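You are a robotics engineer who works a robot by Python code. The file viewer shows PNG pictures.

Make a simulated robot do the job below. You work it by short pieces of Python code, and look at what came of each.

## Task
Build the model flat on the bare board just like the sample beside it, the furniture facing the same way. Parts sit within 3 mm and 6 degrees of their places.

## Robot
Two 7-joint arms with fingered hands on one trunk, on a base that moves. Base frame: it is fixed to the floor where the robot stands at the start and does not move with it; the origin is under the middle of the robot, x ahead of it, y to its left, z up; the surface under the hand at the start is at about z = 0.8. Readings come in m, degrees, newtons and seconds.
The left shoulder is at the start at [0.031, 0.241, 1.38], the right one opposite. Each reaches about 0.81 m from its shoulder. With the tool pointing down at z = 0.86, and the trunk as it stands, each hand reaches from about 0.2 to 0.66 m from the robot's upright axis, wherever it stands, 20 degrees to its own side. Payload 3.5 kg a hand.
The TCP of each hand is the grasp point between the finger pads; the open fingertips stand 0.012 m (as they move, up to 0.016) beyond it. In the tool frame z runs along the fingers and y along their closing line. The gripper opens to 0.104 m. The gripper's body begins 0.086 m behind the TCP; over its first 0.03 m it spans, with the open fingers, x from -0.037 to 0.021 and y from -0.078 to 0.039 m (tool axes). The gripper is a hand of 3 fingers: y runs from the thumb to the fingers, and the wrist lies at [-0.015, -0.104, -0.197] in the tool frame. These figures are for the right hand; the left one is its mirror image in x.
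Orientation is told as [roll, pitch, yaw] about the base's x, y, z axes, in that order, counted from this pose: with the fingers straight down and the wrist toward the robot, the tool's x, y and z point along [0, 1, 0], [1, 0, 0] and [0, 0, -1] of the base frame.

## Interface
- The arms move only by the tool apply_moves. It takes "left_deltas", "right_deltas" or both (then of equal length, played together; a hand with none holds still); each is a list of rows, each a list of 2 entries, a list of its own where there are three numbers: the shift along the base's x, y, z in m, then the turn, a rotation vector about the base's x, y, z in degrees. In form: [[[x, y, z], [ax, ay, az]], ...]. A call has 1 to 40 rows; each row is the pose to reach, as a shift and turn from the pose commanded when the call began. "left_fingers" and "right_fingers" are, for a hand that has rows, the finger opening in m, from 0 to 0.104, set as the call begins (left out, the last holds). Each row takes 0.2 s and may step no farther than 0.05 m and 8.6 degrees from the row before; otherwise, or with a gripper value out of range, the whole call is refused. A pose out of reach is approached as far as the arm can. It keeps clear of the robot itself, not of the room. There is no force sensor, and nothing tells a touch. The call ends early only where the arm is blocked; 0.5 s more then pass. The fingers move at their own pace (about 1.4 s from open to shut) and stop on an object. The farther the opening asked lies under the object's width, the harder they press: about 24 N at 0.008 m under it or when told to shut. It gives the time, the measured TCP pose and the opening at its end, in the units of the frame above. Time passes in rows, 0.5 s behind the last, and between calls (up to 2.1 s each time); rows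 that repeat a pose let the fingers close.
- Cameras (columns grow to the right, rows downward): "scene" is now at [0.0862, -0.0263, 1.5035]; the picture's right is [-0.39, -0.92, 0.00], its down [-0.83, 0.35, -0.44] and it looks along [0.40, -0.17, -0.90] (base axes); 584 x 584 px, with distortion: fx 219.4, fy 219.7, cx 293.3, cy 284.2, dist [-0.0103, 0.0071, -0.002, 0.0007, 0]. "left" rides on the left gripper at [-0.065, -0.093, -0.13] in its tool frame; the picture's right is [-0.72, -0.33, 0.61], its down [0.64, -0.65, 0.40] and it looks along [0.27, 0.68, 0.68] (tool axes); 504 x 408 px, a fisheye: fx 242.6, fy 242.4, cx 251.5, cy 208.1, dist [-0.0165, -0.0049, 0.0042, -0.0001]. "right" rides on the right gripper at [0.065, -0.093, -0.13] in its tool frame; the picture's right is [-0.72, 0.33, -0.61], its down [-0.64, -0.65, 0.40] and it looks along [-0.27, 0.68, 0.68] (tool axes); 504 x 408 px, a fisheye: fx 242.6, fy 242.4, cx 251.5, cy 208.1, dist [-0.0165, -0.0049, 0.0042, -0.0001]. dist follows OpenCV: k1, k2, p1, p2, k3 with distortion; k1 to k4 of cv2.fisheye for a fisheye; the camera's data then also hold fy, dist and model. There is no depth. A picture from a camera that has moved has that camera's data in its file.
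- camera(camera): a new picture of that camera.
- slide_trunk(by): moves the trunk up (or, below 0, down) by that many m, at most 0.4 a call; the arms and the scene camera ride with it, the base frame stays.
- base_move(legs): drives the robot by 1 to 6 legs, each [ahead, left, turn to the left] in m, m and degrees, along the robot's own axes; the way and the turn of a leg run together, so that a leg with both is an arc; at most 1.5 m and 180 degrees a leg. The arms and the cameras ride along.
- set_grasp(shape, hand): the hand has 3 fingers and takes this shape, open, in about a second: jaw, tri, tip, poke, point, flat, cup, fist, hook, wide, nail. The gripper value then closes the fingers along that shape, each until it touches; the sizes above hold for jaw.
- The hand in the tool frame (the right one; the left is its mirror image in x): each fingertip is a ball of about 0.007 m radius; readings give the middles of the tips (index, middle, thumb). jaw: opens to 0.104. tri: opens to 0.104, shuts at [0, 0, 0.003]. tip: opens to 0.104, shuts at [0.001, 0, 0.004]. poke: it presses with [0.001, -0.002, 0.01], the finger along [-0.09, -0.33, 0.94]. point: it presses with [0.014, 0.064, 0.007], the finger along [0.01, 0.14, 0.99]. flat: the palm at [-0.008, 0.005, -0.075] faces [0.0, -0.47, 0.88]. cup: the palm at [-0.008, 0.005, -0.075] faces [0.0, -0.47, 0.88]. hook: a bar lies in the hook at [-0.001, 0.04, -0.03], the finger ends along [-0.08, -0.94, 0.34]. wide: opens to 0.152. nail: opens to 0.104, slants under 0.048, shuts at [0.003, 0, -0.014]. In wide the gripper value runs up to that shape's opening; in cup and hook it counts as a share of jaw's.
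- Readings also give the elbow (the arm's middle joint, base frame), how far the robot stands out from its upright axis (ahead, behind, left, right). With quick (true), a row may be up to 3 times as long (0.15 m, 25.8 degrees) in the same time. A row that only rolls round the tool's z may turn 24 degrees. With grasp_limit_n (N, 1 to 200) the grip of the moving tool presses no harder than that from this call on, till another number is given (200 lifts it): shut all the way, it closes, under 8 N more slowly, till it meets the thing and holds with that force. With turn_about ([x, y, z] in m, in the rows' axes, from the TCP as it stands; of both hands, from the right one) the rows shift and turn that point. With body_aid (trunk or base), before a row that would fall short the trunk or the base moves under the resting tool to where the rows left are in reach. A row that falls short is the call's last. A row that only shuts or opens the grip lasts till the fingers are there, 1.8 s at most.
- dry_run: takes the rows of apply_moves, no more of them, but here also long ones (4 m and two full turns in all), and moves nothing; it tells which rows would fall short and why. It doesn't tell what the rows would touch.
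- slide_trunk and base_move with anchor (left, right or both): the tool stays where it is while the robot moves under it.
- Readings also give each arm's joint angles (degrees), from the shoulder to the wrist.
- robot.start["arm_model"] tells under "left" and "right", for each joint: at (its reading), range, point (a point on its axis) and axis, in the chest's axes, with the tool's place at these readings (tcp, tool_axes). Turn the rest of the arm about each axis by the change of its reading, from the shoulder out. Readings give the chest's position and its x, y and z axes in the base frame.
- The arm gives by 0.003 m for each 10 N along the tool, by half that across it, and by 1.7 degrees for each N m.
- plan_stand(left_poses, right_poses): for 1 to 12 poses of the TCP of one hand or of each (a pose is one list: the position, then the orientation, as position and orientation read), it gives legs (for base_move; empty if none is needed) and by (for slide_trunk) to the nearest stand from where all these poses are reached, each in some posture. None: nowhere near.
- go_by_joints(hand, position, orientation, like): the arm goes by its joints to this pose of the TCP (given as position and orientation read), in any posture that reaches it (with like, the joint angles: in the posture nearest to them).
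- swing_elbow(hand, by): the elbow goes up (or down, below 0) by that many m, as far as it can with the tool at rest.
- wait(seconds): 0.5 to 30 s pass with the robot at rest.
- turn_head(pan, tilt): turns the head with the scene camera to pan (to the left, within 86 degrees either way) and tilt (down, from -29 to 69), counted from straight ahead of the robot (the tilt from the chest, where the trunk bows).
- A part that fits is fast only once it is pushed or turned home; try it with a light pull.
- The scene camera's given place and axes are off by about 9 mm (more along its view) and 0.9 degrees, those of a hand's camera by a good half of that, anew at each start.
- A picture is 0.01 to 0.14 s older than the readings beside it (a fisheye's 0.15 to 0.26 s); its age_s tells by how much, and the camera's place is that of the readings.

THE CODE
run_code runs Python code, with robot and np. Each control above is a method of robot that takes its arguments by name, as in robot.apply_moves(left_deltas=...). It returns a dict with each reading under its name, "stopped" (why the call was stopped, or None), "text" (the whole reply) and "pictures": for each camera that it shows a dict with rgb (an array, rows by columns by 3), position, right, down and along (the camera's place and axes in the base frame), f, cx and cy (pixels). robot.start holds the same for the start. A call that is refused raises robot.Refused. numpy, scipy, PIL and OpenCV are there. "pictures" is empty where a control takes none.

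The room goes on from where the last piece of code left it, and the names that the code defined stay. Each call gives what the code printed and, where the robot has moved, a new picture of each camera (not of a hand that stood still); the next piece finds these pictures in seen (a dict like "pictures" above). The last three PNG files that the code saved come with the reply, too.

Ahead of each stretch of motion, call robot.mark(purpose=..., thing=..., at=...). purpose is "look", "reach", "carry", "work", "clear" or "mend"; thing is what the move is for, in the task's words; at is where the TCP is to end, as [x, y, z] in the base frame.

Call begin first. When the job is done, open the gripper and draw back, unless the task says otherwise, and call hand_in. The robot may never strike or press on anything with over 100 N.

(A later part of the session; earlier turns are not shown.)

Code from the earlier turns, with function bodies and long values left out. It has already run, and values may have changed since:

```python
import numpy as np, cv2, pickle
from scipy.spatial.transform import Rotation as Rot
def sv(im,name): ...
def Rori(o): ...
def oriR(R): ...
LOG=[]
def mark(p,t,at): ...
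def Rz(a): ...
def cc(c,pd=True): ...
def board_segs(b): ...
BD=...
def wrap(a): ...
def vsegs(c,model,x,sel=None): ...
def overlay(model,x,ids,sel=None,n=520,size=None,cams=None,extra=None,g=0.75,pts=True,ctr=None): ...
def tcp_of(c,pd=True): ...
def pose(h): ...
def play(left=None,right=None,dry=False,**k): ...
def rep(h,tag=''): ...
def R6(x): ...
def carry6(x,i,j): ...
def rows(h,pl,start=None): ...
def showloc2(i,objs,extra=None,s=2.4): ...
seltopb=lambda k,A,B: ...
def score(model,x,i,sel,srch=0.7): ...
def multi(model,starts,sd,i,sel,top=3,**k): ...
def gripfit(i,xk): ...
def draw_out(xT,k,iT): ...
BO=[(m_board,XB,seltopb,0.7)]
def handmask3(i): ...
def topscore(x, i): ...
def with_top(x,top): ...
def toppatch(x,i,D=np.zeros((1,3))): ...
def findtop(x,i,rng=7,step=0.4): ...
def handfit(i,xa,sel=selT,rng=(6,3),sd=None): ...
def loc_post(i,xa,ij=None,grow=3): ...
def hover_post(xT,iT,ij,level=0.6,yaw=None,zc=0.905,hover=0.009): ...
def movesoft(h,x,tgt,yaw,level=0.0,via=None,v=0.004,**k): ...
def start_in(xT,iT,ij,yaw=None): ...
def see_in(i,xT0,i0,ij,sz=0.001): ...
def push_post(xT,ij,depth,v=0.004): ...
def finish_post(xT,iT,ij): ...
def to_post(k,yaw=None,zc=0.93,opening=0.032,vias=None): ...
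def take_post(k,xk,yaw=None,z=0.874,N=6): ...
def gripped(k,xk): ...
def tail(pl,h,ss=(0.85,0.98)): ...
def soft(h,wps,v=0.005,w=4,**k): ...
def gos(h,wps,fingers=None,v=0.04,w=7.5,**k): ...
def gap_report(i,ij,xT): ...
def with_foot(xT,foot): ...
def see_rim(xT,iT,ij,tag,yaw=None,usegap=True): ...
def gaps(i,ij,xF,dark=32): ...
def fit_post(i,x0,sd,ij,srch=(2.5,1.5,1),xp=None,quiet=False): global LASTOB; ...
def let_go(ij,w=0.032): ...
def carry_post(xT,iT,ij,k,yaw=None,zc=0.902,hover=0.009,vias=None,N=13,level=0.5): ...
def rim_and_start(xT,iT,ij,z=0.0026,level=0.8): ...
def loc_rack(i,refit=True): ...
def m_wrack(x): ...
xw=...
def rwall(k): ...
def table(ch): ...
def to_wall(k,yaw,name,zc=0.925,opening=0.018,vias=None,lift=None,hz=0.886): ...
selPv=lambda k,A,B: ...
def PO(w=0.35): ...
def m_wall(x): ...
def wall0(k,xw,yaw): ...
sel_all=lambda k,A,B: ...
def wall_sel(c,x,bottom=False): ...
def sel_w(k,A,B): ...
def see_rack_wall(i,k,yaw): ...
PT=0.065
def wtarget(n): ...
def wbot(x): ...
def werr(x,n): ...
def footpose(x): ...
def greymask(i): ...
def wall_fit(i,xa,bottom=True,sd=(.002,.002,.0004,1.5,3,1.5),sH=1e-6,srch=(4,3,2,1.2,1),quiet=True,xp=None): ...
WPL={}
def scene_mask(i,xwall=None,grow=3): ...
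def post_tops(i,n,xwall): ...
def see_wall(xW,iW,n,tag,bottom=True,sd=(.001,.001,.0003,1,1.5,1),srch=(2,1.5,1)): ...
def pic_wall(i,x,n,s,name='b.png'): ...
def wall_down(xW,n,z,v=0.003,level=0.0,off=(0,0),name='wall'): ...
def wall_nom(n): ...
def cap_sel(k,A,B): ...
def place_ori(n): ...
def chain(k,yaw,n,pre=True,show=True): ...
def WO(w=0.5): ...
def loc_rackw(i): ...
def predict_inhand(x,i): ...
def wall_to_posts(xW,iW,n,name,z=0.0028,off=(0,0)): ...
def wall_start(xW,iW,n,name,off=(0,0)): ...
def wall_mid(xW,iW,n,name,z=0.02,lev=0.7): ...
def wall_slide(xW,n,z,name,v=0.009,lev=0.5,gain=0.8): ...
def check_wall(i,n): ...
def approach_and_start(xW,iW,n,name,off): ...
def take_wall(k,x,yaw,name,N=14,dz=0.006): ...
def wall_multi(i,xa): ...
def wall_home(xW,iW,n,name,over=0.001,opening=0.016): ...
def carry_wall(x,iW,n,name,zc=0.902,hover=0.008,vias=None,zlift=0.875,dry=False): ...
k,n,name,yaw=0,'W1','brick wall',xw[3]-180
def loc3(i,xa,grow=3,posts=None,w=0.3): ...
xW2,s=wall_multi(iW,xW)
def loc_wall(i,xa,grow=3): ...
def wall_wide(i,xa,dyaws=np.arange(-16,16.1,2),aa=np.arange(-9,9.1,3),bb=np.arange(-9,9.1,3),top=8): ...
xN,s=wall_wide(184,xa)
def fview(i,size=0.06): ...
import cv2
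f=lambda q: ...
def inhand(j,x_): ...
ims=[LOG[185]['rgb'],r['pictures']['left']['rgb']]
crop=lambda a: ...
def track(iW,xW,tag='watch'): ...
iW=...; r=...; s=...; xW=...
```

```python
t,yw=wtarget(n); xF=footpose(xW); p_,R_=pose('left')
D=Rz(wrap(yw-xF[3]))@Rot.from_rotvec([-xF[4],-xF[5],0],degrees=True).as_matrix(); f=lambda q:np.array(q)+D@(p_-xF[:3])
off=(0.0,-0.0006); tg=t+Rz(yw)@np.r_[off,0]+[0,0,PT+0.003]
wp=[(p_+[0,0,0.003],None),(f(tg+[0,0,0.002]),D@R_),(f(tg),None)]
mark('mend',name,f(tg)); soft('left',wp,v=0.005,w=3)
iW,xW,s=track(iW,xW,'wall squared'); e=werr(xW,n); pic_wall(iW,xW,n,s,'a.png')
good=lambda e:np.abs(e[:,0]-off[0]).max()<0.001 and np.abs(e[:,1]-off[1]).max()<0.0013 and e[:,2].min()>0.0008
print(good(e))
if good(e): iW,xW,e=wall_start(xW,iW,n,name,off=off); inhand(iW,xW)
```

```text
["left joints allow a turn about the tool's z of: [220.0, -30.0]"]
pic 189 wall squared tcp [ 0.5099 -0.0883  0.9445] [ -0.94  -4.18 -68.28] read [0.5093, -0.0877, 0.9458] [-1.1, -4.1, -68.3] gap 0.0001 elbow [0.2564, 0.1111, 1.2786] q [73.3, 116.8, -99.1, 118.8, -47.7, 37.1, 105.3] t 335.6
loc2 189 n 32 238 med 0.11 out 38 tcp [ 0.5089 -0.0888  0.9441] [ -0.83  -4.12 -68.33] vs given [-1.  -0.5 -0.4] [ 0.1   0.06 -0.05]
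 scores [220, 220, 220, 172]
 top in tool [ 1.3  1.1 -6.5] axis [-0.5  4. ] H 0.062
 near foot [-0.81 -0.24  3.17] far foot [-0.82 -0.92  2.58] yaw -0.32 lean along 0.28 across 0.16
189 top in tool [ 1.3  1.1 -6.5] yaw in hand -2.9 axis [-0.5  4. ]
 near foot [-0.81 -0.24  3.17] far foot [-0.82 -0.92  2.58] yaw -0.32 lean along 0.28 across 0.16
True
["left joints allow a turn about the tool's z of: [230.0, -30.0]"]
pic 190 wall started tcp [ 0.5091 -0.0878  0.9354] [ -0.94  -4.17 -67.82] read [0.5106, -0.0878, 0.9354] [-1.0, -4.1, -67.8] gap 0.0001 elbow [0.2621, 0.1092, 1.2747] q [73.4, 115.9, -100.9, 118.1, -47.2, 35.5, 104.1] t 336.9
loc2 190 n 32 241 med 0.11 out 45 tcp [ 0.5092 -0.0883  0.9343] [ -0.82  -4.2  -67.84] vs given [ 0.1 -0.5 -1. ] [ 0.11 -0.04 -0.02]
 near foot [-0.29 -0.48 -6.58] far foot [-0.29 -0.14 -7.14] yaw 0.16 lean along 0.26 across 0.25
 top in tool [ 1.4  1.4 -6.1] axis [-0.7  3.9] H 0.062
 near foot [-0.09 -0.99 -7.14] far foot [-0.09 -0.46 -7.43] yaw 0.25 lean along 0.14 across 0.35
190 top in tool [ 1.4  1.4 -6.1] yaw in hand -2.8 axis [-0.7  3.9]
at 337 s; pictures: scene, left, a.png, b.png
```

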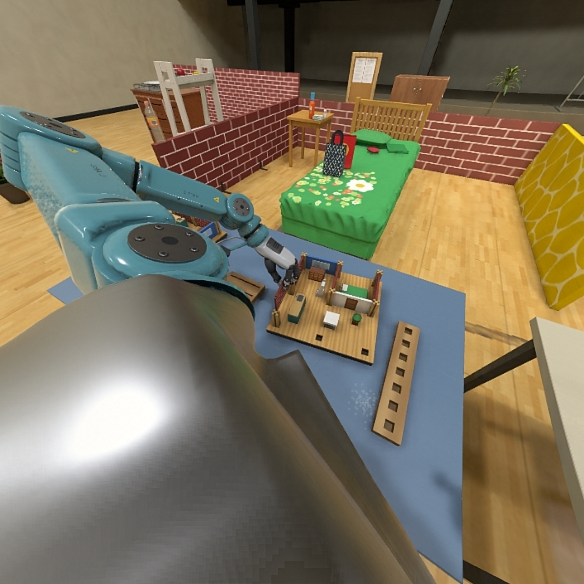

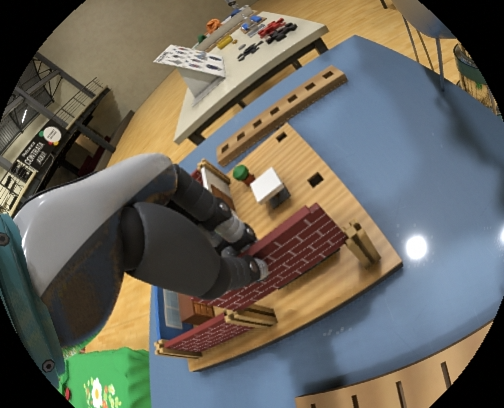

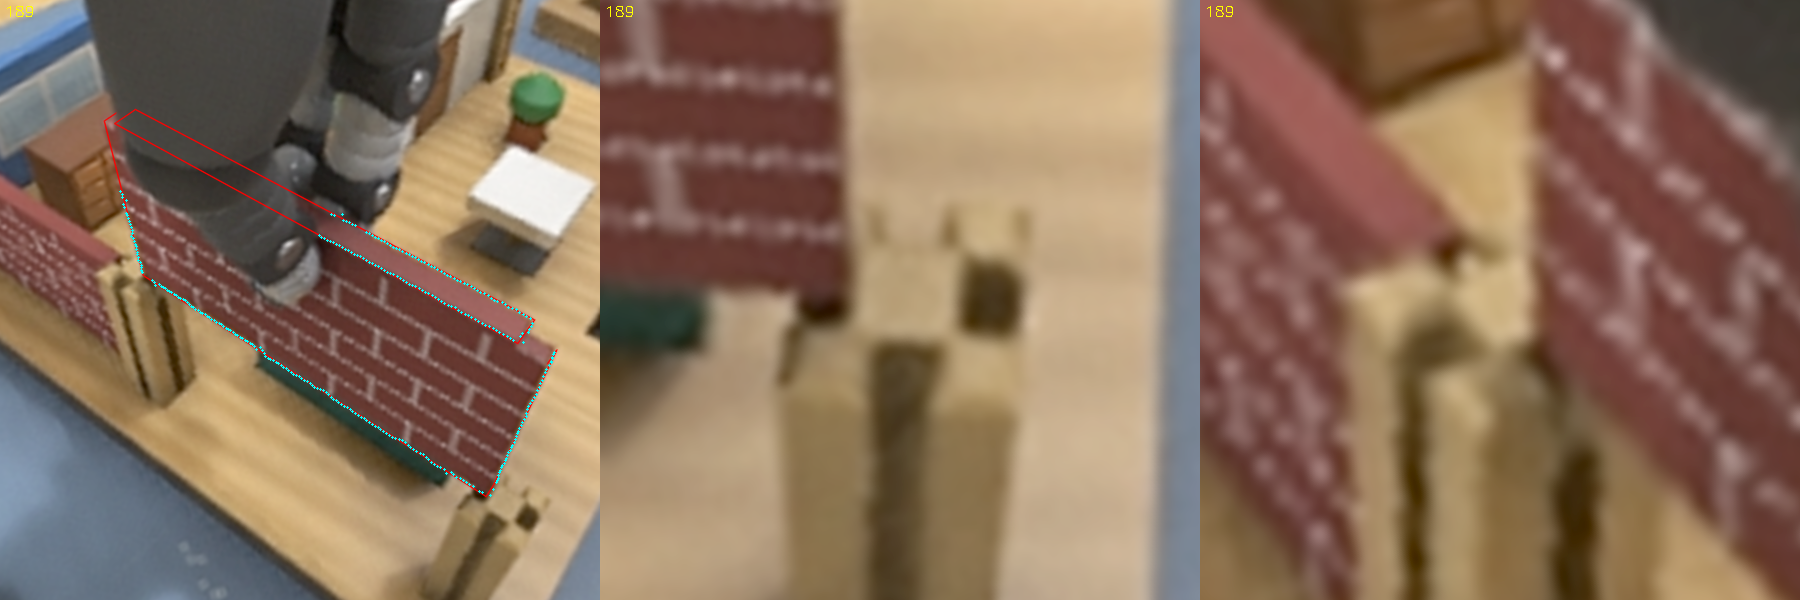

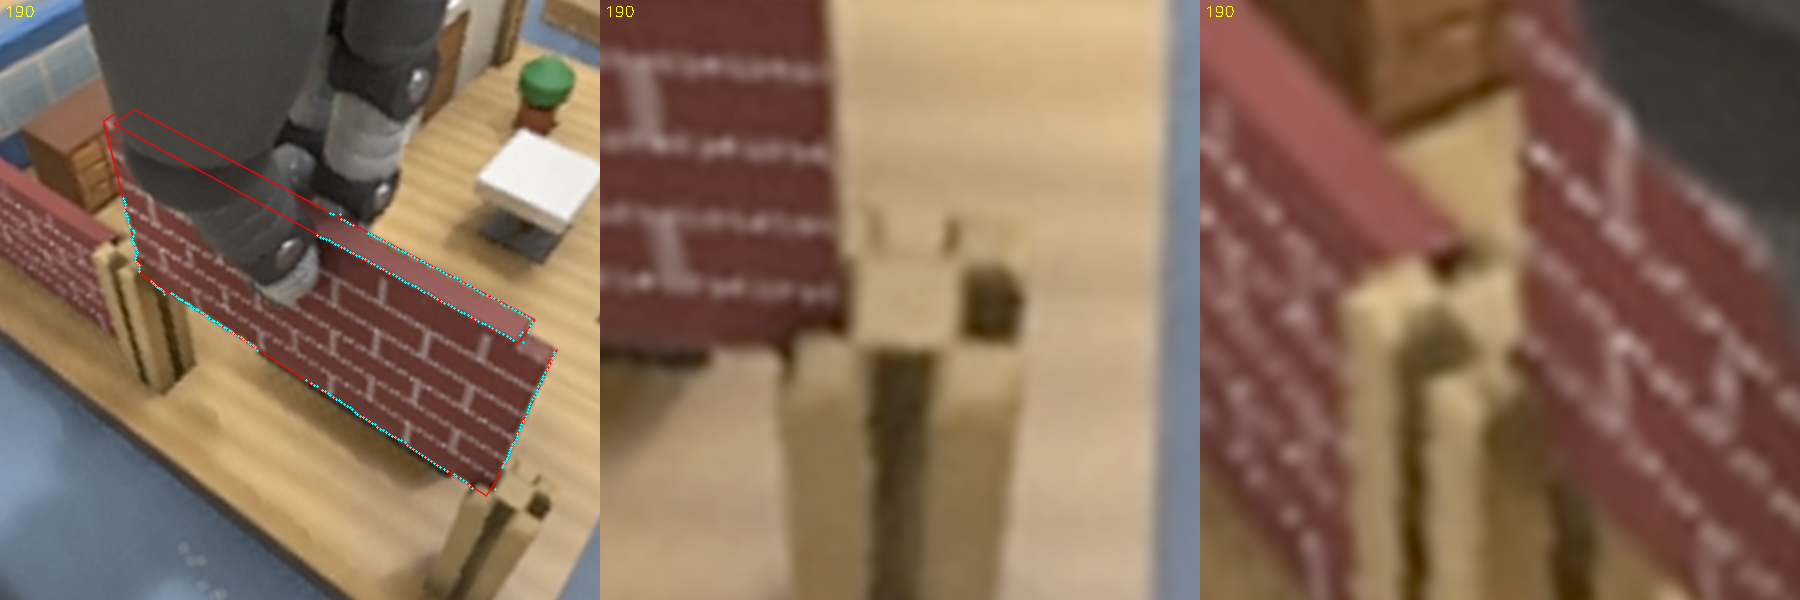

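```python
iW,xW=wall_mid(xW,iW,n,name,z=0.02,lev=0.8); inhand(iW,xW)
```

```text
slide [ -0.    0.3 -37.7]
["left joints allow a turn about the tool's z of: [260.0, -170.0]"]
pic 191 wall half way tcp [ 0.5112 -0.0872  0.8964] [ -1.17  -3.68 -67.75] read [0.5099, -0.0876, 0.8966] [-1.1, -3.6, -67.9] gap 0.0001 elbow [0.2807, 0.1122, 1.26] q [75.7, 111.7, -108.9, 114.6, -45.9, 31.2, 99.4] t 338.5
loc2 191 n 35 215 med 0.12 out 46 tcp [ 0.5091 -0.089   0.8954] [ -1.17  -3.84 -67.75] vs given [-2.1 -1.8 -1.1] [-0.   -0.16 -0.  ]
 near foot [ -0.8   -1.28 -45.75] far foot [ -0.81  -0.61 -46.81] yaw 0.32 lean along 0.51 across 0.01
 near foot [ -0.7   -2.09 -47.03] far foot [ -0.7   -1.74 -48.1 ] yaw 0.16 lean along 0.51 across -0.03
191 top in tool [ 1.5  2.3 -4.7] yaw in hand -2.9 axis [-0.7  3.9]
at 339 s; pictures: scene, left, a.png
```

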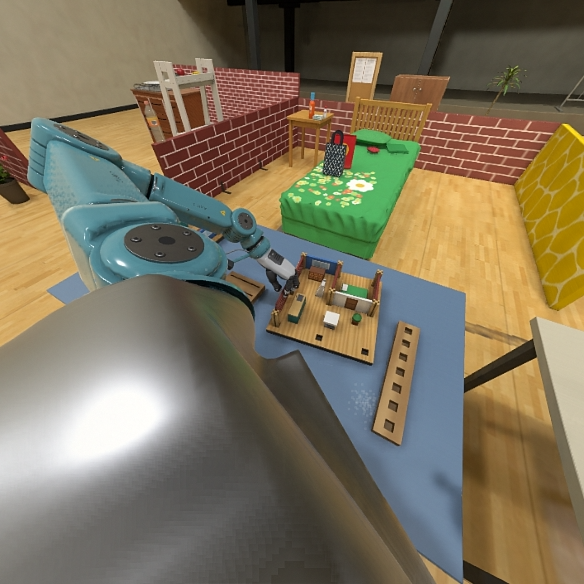

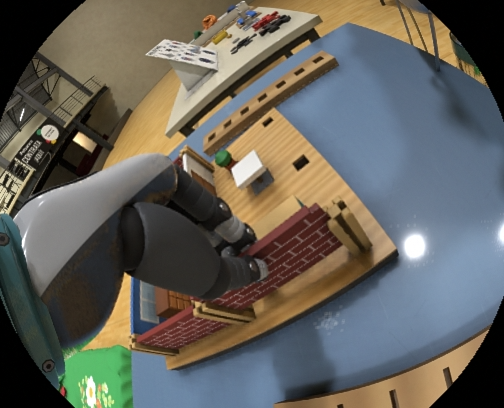

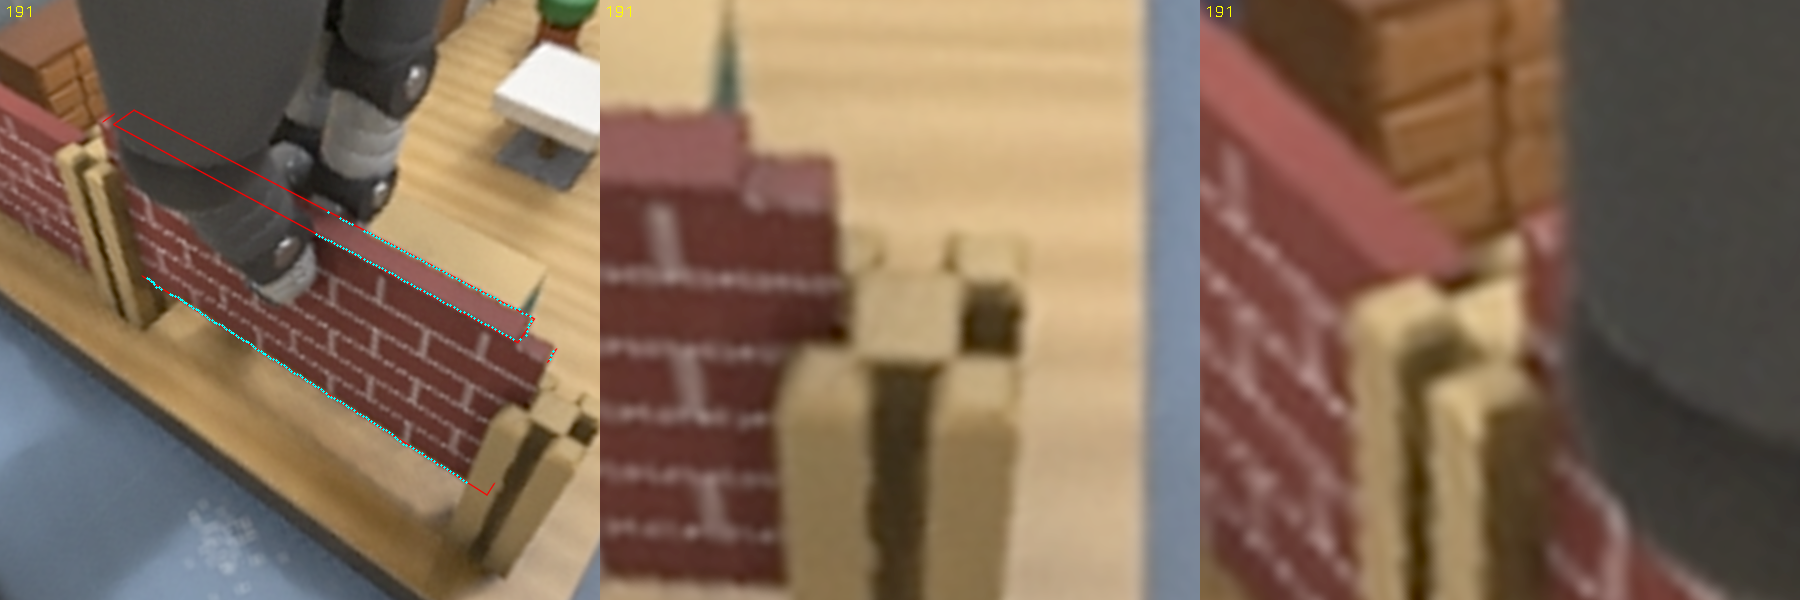

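```python
xa=carry6(LOGX190,190,191) if 'LOGX190' in globals() else None
post_tops(191,n,xW)
# use the in-hand pose measured at 190 (no depth ambiguity there), lateral error taken relative to the posts
p_,R_=tcp_of(191); Rw_=R_.T@R6(xW); xh=xW.copy(); xh[:3]=p_+R_@np.array([1.4,1.4,-6.0])/1000; werr(xh,n)
t,yw=wtarget(n); g=xh[:3]-R6(xh)[:,2]*0.012; e=Rz(yw).T@(g-t); xh[:3]-=Rz(yw)@np.array([e[0]*0.5,e[1]*0.7,0]); werr(xh,n)
ok=wall_home(xh,191,n,name,over=0.001,opening=0.014); print(ok)
```

```text
post tops off [[-0.58, 0.53], [-0.91, -0.64]]
 near foot [ -0.8   -1.08 -45.85] far foot [ -0.8   -0.74 -46.91] yaw 0.16 lean along 0.51 across -0.03
 near foot [ -0.62  -0.43 -45.85] far foot [ -0.62  -0.08 -46.91] yaw 0.16 lean along 0.51 across -0.03
 slide [  0.1   0.2 -19.6]
["left joints allow a turn about the tool's z of: [250.0, -170.0]"]
pic 192 wall home tcp [ 0.5095 -0.0878  0.8767] [ -0.64  -3.47 -68.34] read [0.5117, -0.0871, 0.8776] [-0.7, -3.6, -68.2] gap 0.0001 elbow [0.2866, 0.11, 1.2516] q [76.9, 109.2, -113.1, 112.6, -43.6, 28.7, 95.1] t 339.6
loc2 192 n 36 211 med 0.11 out 40 tcp [ 0.5094 -0.0888  0.8765] [ -0.64  -3.76 -68.27] vs given [-0.1 -1.  -0.2] [ 0.   -0.29  0.07]
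 top above board (carried) 61.7
 top above board (fit) 60.9 199
["left joints allow a turn about the tool's z of: [250.0, -170.0]"]
pic 193 wall free tcp [ 0.5095 -0.0876  0.8768] [ -0.64  -3.44 -68.33] read [0.5117, -0.087, 0.8778] [-0.7, -3.6, -68.2] gap 0.0136 elbow [0.2866, 0.11, 1.2516] q [76.8, 109.2, -113.1, 112.6, -43.7, 28.7, 95.2] t 341.1
loc2 193 n 36 294 med 0.18 out 79 tcp [ 0.5101 -0.0885  0.8763] [ -0.52  -3.59 -68.28] vs given [ 0.5 -0.9 -0.5] [ 0.11 -0.15  0.05]
 wall top off (along, across, up) [ 0.25 -0.91  0.36]
True
at 341 s; pictures: scene, left, a.png
```

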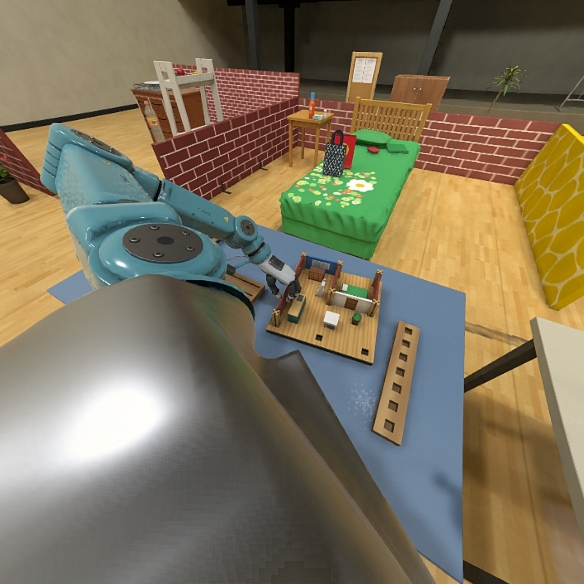

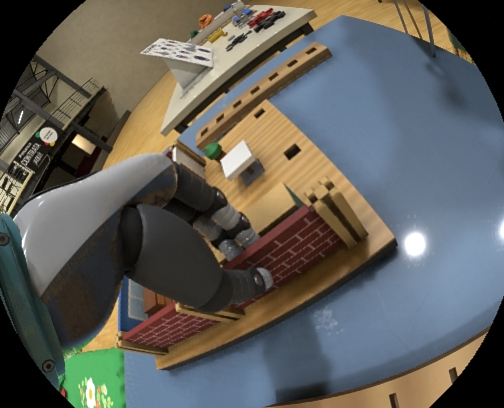

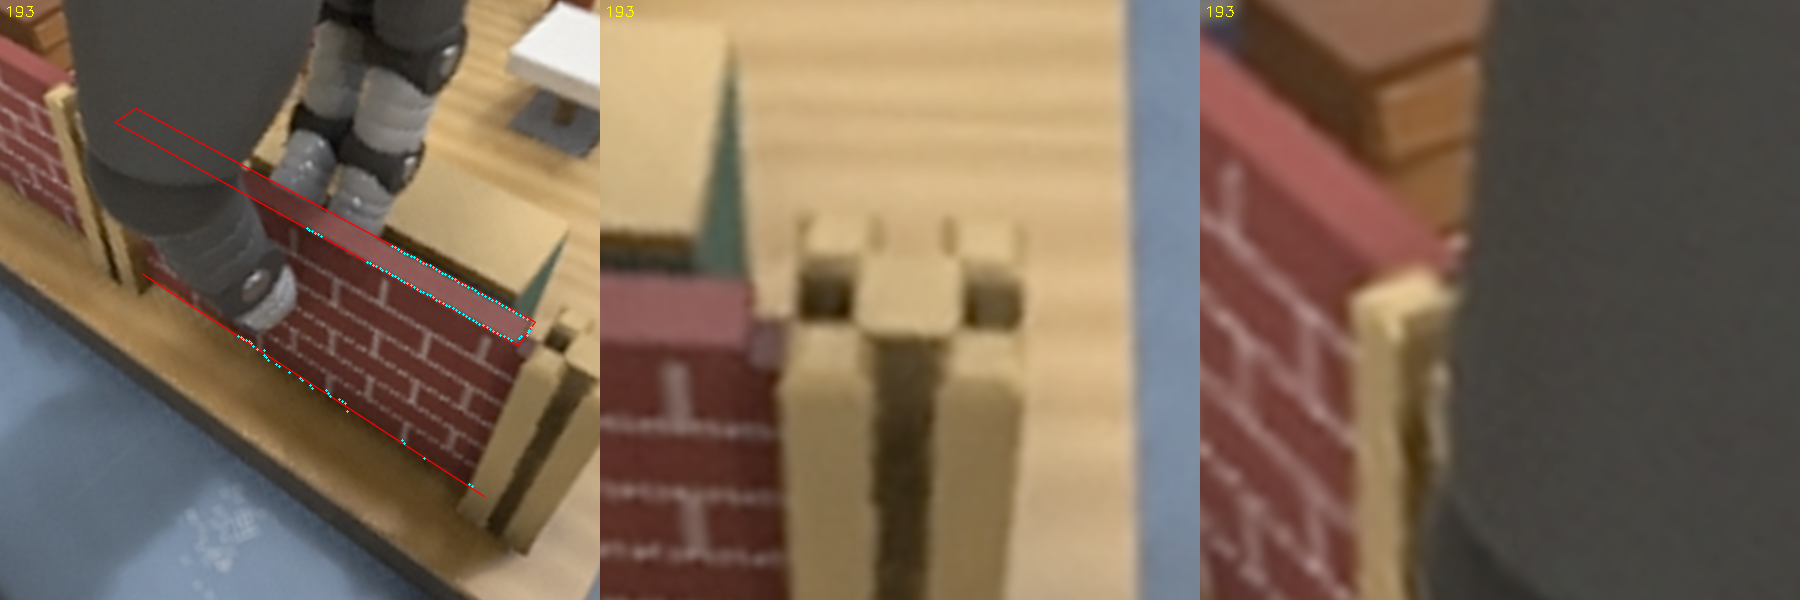

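```python
k,n,name=1,'W4','yellow wall'; yaw=xw[3]
t,yw=wtarget(n); print(t,yw,oriR(place_ori(n)),rwall(k))
print((board_segs(BD)-np.r_[BD[:3]])@Rz(BD[3])*1000 if False else '')
S=((board_segs(BD)-BD[:3])@Rz(BD[3])*1000).round(1)
for j in range(0,len(S),4): print(j//4,S[j:j+4,0,:2].min(0),S[j:j+4,0,:2].max(0))
def chain2(k,yaw,n,mid,pre=True,zl=0.93):
    p_,R_=pose('left'); g=rwall(k)*[1,1,0]; t,yw=wtarget(n); t=t*[1,1,0]; Ry=Rori([0,0,yaw]); Rp=place_ori(n)
    u=(g-p_)*[1,1,0]; u/=np.linalg.norm(u); u2=(t-g)/np.linalg.norm(t-g)
    pl=[(p_*[1,1,0]+[0,0,0.904],R_),(p_*[1,1,0]+[0,0,0.925]+u*0.03,R_),(g+[0,0,0.92]-u*0.035,Ry),(g+[0,0,0.886],Ry),(g+[0,0,0.857],Ry)] if pre else []
    pl+=[(g+[0,0,zl],Ry)]+[(np.array(m),Ry) for m in mid]+[(t+[0,0,0.96]-u2*0.02,Rp),(t+[0,0,0.94],Rp),(t+[0,0,0.905],Rp),(t+[0,0,0.868],Rp)]
    r=robot.dry_run(left_deltas=rows('left',pl)); print(k,yaw,zl,mid,r['text'][:600] if not r['text'].startswith('every') else 'ok'); return r['text'].startswith('every')
g=rwall(k)
chain(k,yaw,n)
chain2(k,yaw,n,[[0.40,0.075,0.93],[0.5,0.03,0.956]],zl=0.895)
chain2(k,yaw,n,[[0.38,0.06,0.92],[0.46,0.0,0.956]],zl=0.895)
chain2(k,yaw,n,[[0.45,0.075,0.90],[0.54,0.06,0.956]],zl=0.89)
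```

```text
[ 0.75885863 -0.20880271  0.82078697] 109.09604703342943 [ 0.         -3.7        19.09604703] [0.30316783 0.05691894 0.8223    ]

0 [-139.3 -139.3] [-120.7 -120.7]
1 [-139.3   -9.3] [-120.7    9.3]
2 [-139.3  120.7] [-120.7  139.3]
3 [  -9.3 -139.3] [   9.3 -120.7]
4 [-9.3 -9.3] [9.3 9.3]
5 [ -9.3 120.7] [  9.3 139.3]
6 [ 120.7 -139.3] [ 139.3 -120.7]
7 [120.7  -9.3] [139.3   9.3]
8 [120.7 120.7] [139.3 139.3]
9 [80.2 43.2] [109.9  96.9]
10 [  42.2 -110.9] [ 88.  -19.2]
11 [13.2 28.1] [42.9 51.9]
12 [-108.7   72.1] [-22.8 103.9]
13 [-90.9 -35.8] [-58.9  -3.9]
14 [-54.9 -99.8] [-35.  -80.2]
15 [-155. -155.] [155. 155.]
1 9.862095929666673 W4 left hand would fall short: row 8, 9, 10, 11 (row 8: joint 4 at its end (1 is at the shoulder); short by 0.456 m and 10.0 degrees; another posture of the arm reaches the last pose; with body_aid the robot looks for a place from which the rows are in reach)
left fingertips at the last pose, as now bent (base frame): [[0.774, -0.208, 0.867], [0.769, -0.192, 0.867], [0.744, -0.212, 0.866]]
1 9.862095929666673 0.895 [[0.4, 0.075, 0.93], [0.5, 0.03, 0.956]] ok
1 9.862095929666673 0.895 [[0.38, 0.06, 0.92], [0.46, 0.0, 0.956]] ok
1 9.862095929666673 0.89 [[0.45, 0.075, 0.9], [0.54, 0.06, 0.956]] ok
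at 341 s; pictures: scene
```

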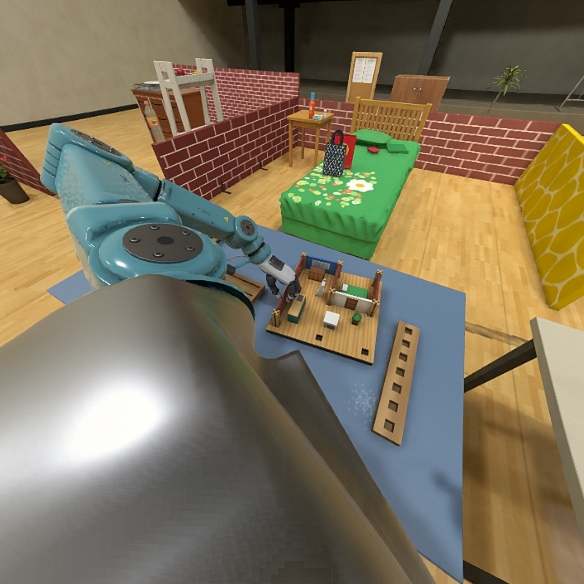

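```python
mark('clear','brick wall',pose('left')[0]+[0,0,0.035])
i=to_wall(k,yaw,name,lift=0.904,opening=0.014)
if i is not None:
    loc_rackw(i); x=see_rack_wall(i,k,yaw); print(x)
    chain2(k,yaw,n,[[0.40,0.075,0.93],[0.5,0.03,0.958]],zl=0.895,pre=False)
    s=wall_sel(cc(i),x); sv(overlay(m_wall,x,[i],sel=s,n=700,size=0.16)[0],'a.png')
```

```text
DRY: every row is in reach
["left joints allow a turn about the tool's z of: [250.0, -40.0]"]
pic 194 over wall 1 tcp [0.3048 0.0578 0.8863] [-0.35 -0.3  10.23] read [0.3034, 0.057, 0.8867] [-0.3, -0.3, 10.2] gap 0.0135 elbow [0.1505, 0.0754, 1.3594] q [57.3, 140.3, -143.3, 131.4, -73.7, -29.9, 156.4] t 344.6
loc2 194 n 12 643 med 0.13 out 94 tcp [0.3049 0.0562 0.8871] [-0.46 -0.45  9.98] vs given [ 0.1 -1.6  0.8] [-0.11 -0.14 -0.25]
 wall 1 off [ 0.23  0.25 -0.18] [ 0.08 -0.07  0.89]
[ 0.30340135  0.05716893  0.8662198  99.93992647 -0.07274121  0.88746623  0.1203      0.004       0.0441      0.108       0.00699995  0.003     ]
1 9.862095929666673 0.895 [[0.4, 0.075, 0.93], [0.5, 0.03, 0.958]] ok
at 345 s; pictures: scene, left, a.png
```

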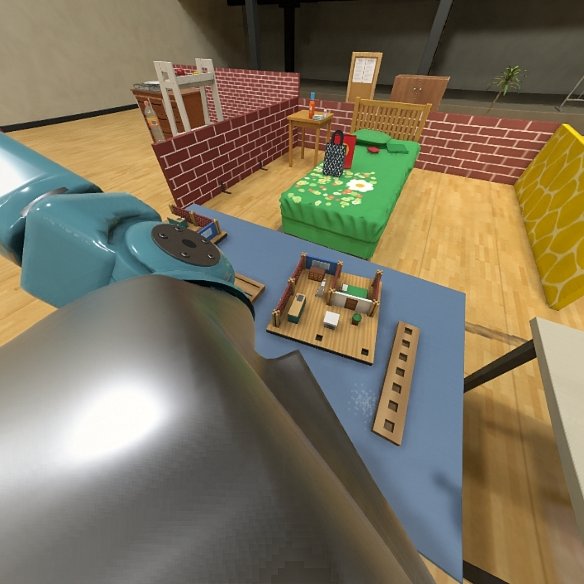

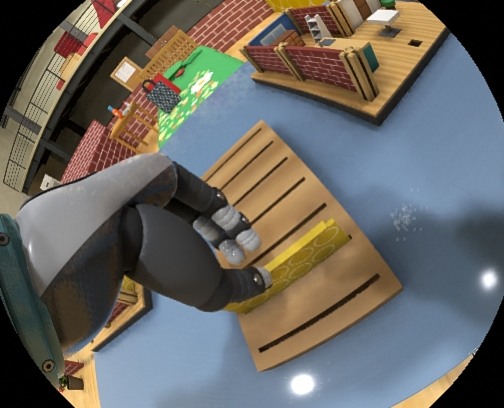

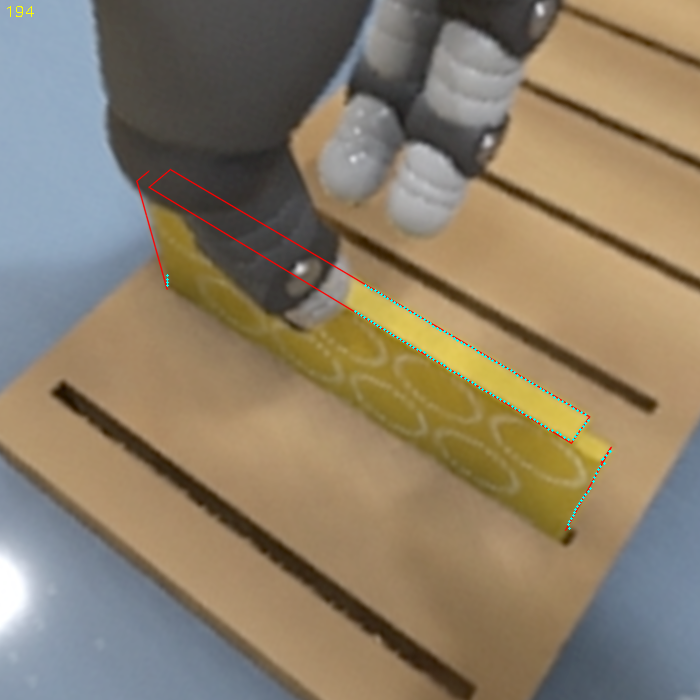

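```python
res=take_wall(k,x,yaw,name,dz=0.0075)
if res:
    iW,xW=res; print(xW)
    VIA=[(np.array([0.40,0.075,0.93]),None),(np.array([0.5,0.03,0.958]),None)]
    carry_wall(xW,iW,n,name,vias=VIA,zlift=0.838,dry=True)
```

```text
["left joints allow a turn about the tool's z of: [210.0, -140.0]"]
pic 195 around wall tcp [0.303  0.0562 0.8586] [ 0.35  0.42 10.11] read [0.3046, 0.0568, 0.8603] [0.3, 0.5, 10.0] gap 0.0135 elbow [0.2341, 0.0967, 1.3308] q [48.8, 122.6, -146.5, 128.6, -69.2, -47.9, 160.5] t 346.0
loc2 195 n 12 571 med 0.13 out 78 tcp [0.3026 0.0557 0.8596] [ 0.47 -0.1  10.06] vs given [-0.3 -0.5  1. ] [ 0.11 -0.52 -0.05]
 wall off the jaw [-0.18  1.41 -6.58]
["left joints allow a turn about the tool's z of: [210.0, -140.0]"]
pic 196 wall gripped tcp [0.3027 0.0563 0.8587] [ 0.38  0.4  10.1 ] read [0.3044, 0.0568, 0.8604] [0.3, 0.5, 10.0] gap 0.0002 elbow [0.2341, 0.0967, 1.3308] q [48.9, 122.6, -146.5, 128.6, -69.2, -47.8, 160.4] t 347.2
loc2 196 n 12 540 med 0.12 out 68 tcp [0.3035 0.0555 0.8597] [0.25 0.47 9.99] vs given [ 0.8 -0.7  1. ] [-0.13  0.08 -0.11]
 gripped: moved [ 0.19 -0.11  0.53] [ 0.17 -0.5  -0.71] in tool [ 1.5  0.3 -7.1] [[-0.0055, 0.0069, 0.0047], [0.0111, 0.0064, 0.0026], [0.0, -0.0083, 0.0031]]
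[  0.3035893    0.05706297   0.86675193 100.11344276  -0.57524182   0.17571438   0.12030001   0.004        0.0441       0.108        0.00699994   0.003     ]
DRY: every row is in reach
every row is in reach
left fingertips at the last pose, as now bent (base frame): [[0.767, -0.213, 0.866], [0.762, -0.197, 0.867], [0.751, -0.212, 0.866]]
at 347 s; pictures: scene, left, a.png
```

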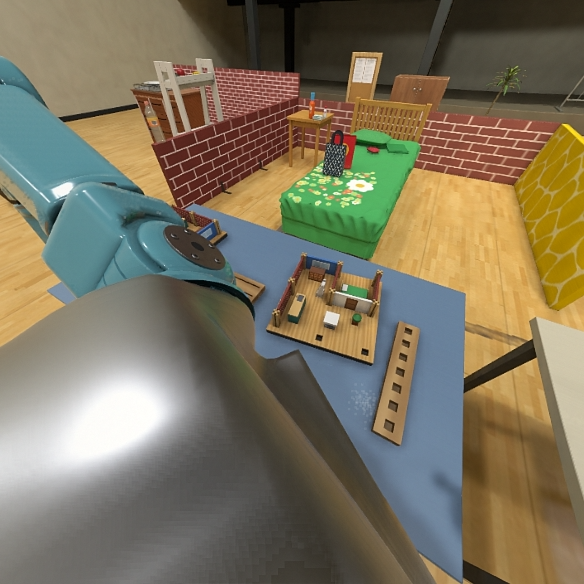

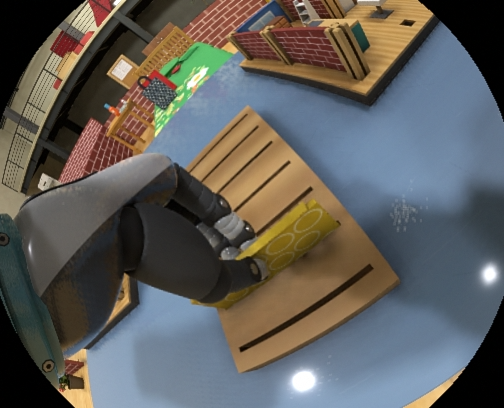

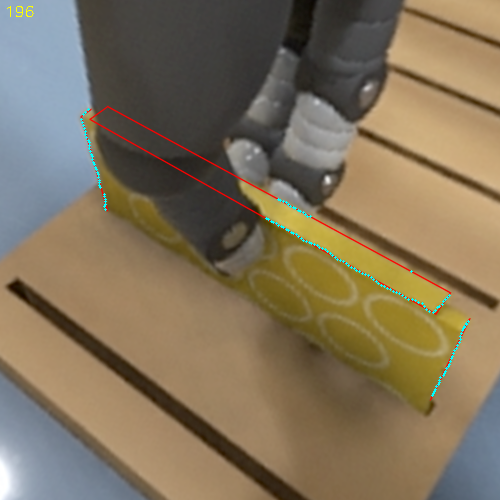

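```python
LOCPOSTS=[(1,-1),(1,0),(0,-1),(0,0)]
VIA=[(np.array([0.40,0.068,0.935]),None),(np.array([0.5,0.025,0.962]),None)]
res=carry_wall(xW,iW,n,name,vias=VIA,zlift=0.846)
if res: iW,xW=res; inhand(iW,xW)
```

```text
DRY: every row is in reach
["left joints allow a turn about the tool's z of: [110.0, -50.0]"]
pic 197 wall over posts tcp [ 0.7585 -0.2101  0.9474] [ 0.15 -3.98 18.84] read [0.7592, -0.2097, 0.9478] [0.0, -3.8, 18.8] gap 0.0002 elbow [0.5062, -0.0846, 1.3309] q [-53.3, 135.3, 20.8, 98.8, 53.9, -47.9, 116.1] t 351.5
loc2 197 n 0 123 med 0.06 out 0 tcp [ 0.7602 -0.2123  0.9474] [ 0.01 -4.01 18.85] vs given [ 1.7 -2.2 -0. ] [-0.14 -0.03  0.02]
 near foot [-1.81 -0.93  6.75] far foot [-1.81 -1.23  6.77] yaw -0.14 lean along -0.01 across 0.31
 scores [214, 214, 214, 214, 214]
 top in tool [ 1.9  0.9 -7.5] axis [1.1 3.6] H 0.062
 near foot [-2.92  2.23  8.28] far foot [-3.11 -4.14  6.13] yaw -3.03 lean along 1.05 across 0.42
 post tops off [[-0.14, -0.84], [0.68, -0.14]]
197 top in tool [ 1.9  0.9 -7.5] yaw in hand -2.7 axis [1.1 3.6]
at 352 s; pictures: scene, left, b.png
```

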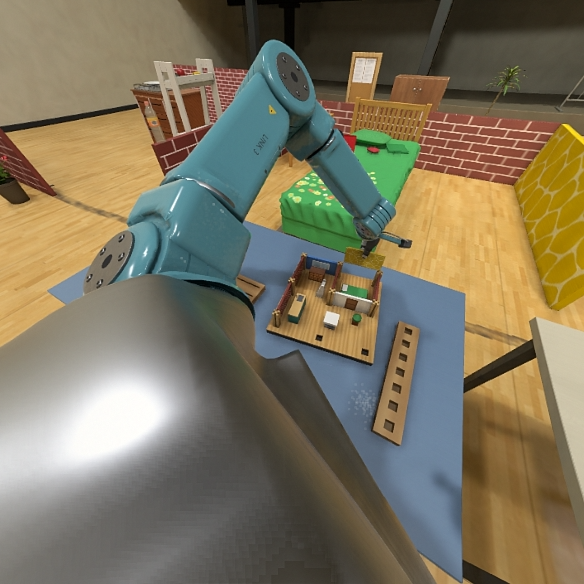

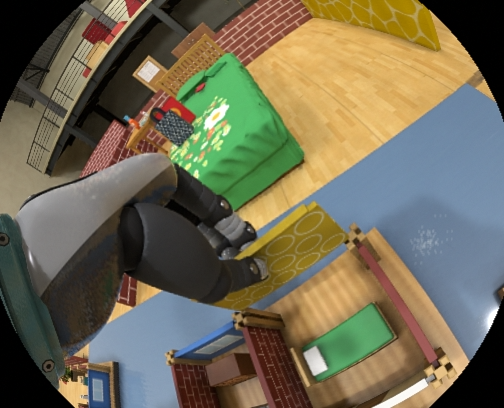

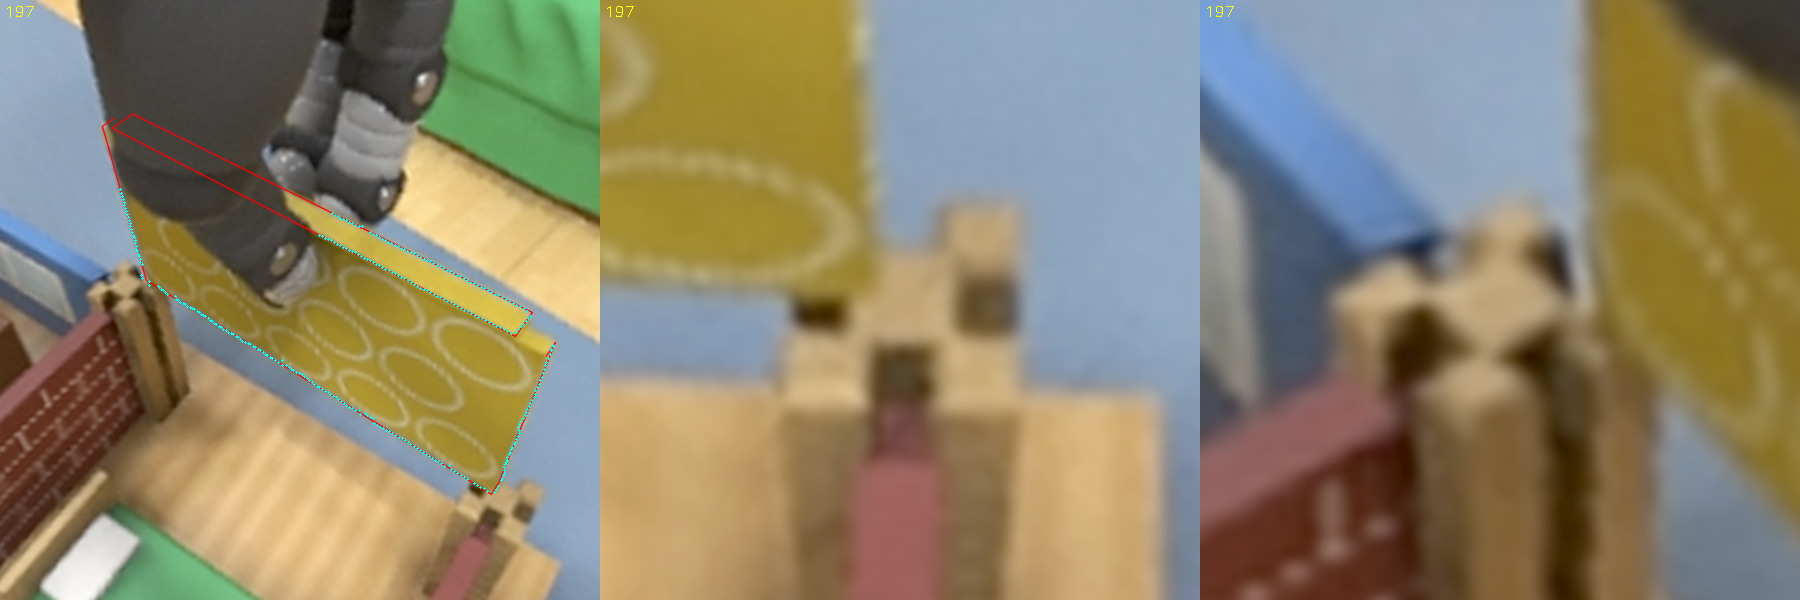

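```python
loc_wall(iW,xW,4)
c=cc(iW); ex=[]
for nn in ('W5','W7','W3','W6','W2'):
    ex+=[sg for sg in vsegs(c,m_wall,WPL[nn],lambda k,A,B:k<12 and abs(A[2]-B[2])<0.001 and A[2]>0.8815) if (np.mean(sg,0)-c['position'])@c['along']>0.02]
im=showloc2(iW,BO+PO(),extra=ex,s=4.5)
sv(im[880:1836,700:2150],'a.png')
```

```text
loc2 197 n 0 136 med 0.06 out 1 tcp [ 0.7603 -0.2123  0.9473] [ 0.01 -4.   18.85] vs given [ 1.7 -2.2 -0.1] [-0.14 -0.02  0.01]
at 352 s; pictures: a.png
```

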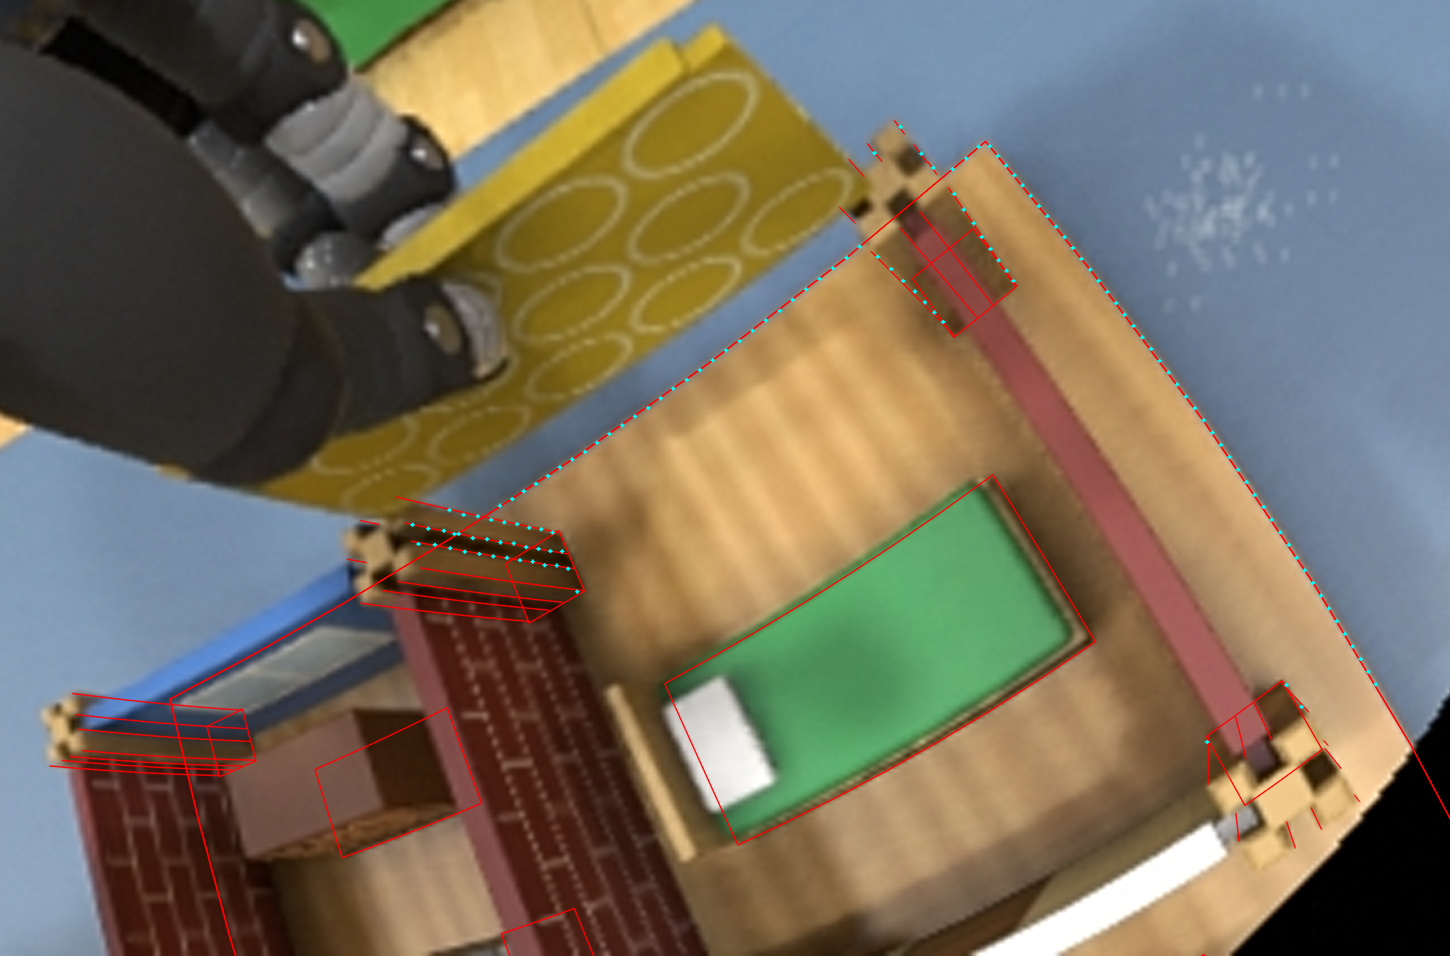

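```python
off=(0.0003,-0.0004); t,yw=wtarget(n); mark('carry',name,t+[0,0,PT+0.057])
movesoft('left',footpose(xW),t+Rz(yw)@np.r_[off,0]+[0,0,PT+0.003],yw,level=1,v=0.005,w=3)
iW,xW,s=track(iW,xW,'wall at posts'); e=werr(xW,n); pic_wall(iW,xW,n,s,'a.png'); post_tops(iW,n,xW)
good=lambda e:np.abs(e[:,0]-off[0]).max()<0.001 and np.abs(e[:,1]-off[1]).max()<0.0013 and e[:,2].min()>0.0008
print(good(e))
if good(e): iW,xW,e=wall_start(xW,iW,n,name,off=off); inhand(iW,xW)
```

```text
["left joints allow a turn about the tool's z of: [110.0, -50.0]"]
pic 198 wall at posts tcp [ 0.7586 -0.2077  0.9431] [ 1.01 -3.67 21.61] read [0.7581, -0.2081, 0.9442] [1.0, -3.6, 21.6] gap 0.0005 elbow [0.5094, -0.0918, 1.3271] q [-54.5, 136.6, 21.2, 97.6, 56.4, -49.7, 116.7] t 352.4
loc2 198 n 0 152 med 0.08 out 7 tcp [ 0.7584 -0.2094  0.9432] [ 0.93 -3.63 21.66] vs given [-0.1 -1.6  0.1] [-0.08  0.04  0.05]
 scores [212, 212, 212, 212]
 top in tool [ 1.5  1.  -7.8] axis [0.2 3.6] H 0.062
 near foot [ 1.76 -0.38  2.61] far foot [1.74 0.63 4.03] yaw 0.48 lean along -0.68 across 0.02
198 top in tool [ 1.5  1.  -7.8] yaw in hand -2.1 axis [0.2 3.6]
 near foot [ 1.76 -0.38  2.61] far foot [1.74 0.63 4.03] yaw 0.48 lean along -0.68 across 0.02
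 post tops off [[-0.22, -0.84], [0.32, 0.04]]
False
at 352 s; pictures: scene, left, a.png
```

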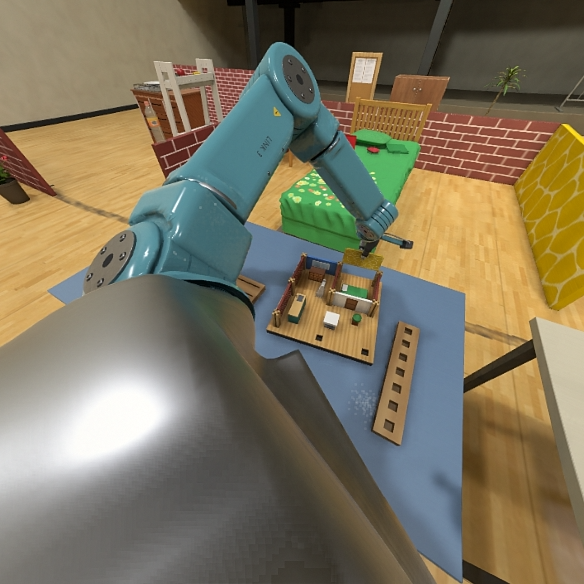

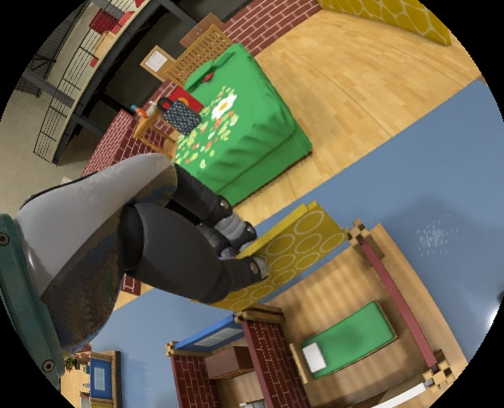

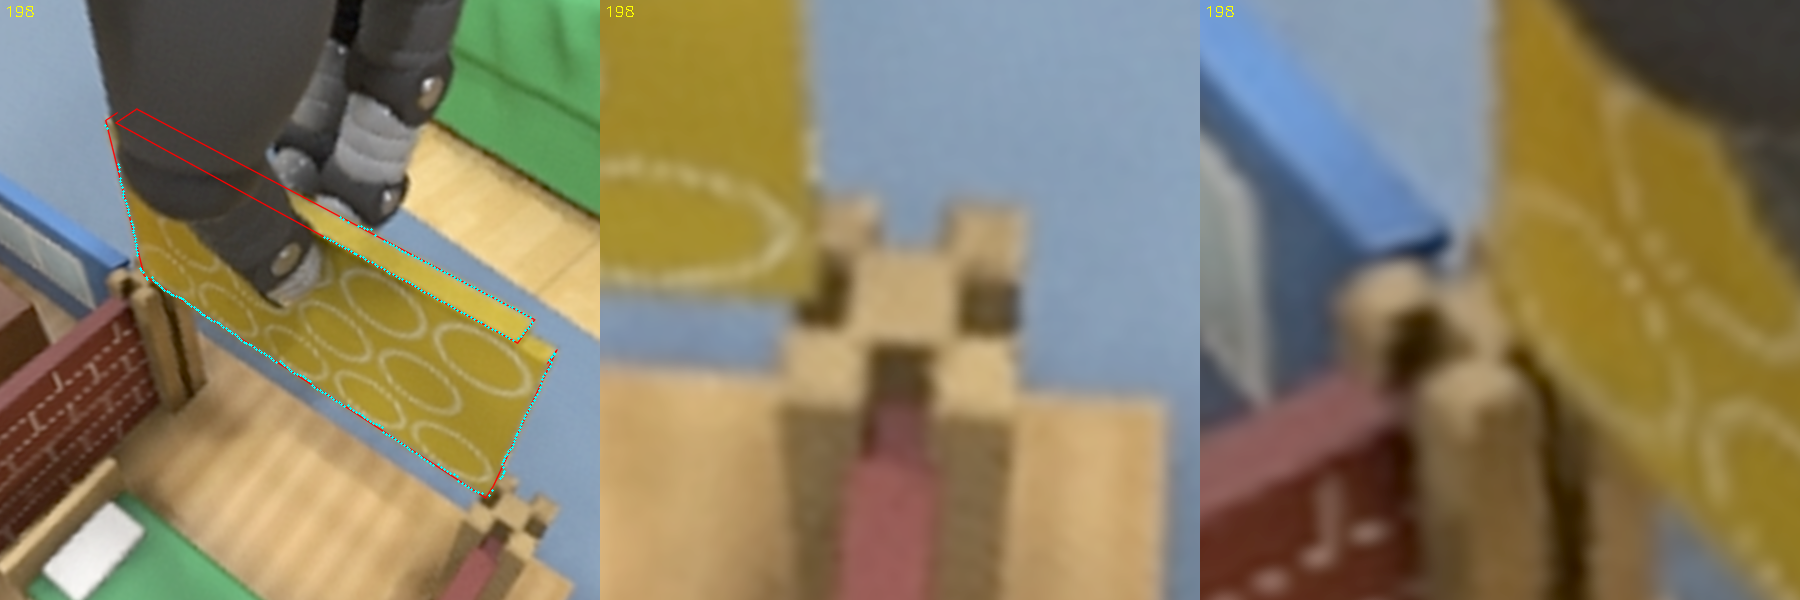

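```python
off=(0.0001,-0.0004)
iW,xW,e=wall_to_posts(xW,iW,n,name,z=0.002,off=off); inhand(iW,xW); print(good(e))
if good(e): iW,xW,e=wall_start(xW,iW,n,name,off=off); inhand(iW,xW)
```

```text
["left joints allow a turn about the tool's z of: [110.0, -50.0]"]
pic 199 wall at posts tcp [ 0.7577 -0.2077  0.9425] [ 0.42 -3.27 21.72] read [0.7583, -0.2072, 0.9433] [0.4, -3.2, 21.6] gap 0.0005 elbow [0.5091, -0.0897, 1.3293] q [-54.6, 136.1, 21.3, 97.5, 56.3, -49.1, 116.8] t 353.3
loc2 199 n 0 132 med 0.08 out 5 tcp [ 0.7591 -0.2089  0.9423] [ 0.32 -3.29 21.69] vs given [ 1.4 -1.2 -0.2] [-0.1  -0.02 -0.03]
 near foot [ 1.38 -0.86  2.34] far foot [1.37 0.14 2.46] yaw 0.48 lean along -0.06 across -0.29
 top in tool [ 1.6  0.9 -8. ] axis [0.3 3.5] H 0.062
 near foot [ 1.42 -0.75  2.47] far foot [1.42 0.1  2.58] yaw 0.41 lean along -0.05 across -0.23
199 top in tool [ 1.6  0.9 -8. ] yaw in hand -2.2 axis [0.3 3.5]
False
at 353 s; pictures: scene, a.png
```

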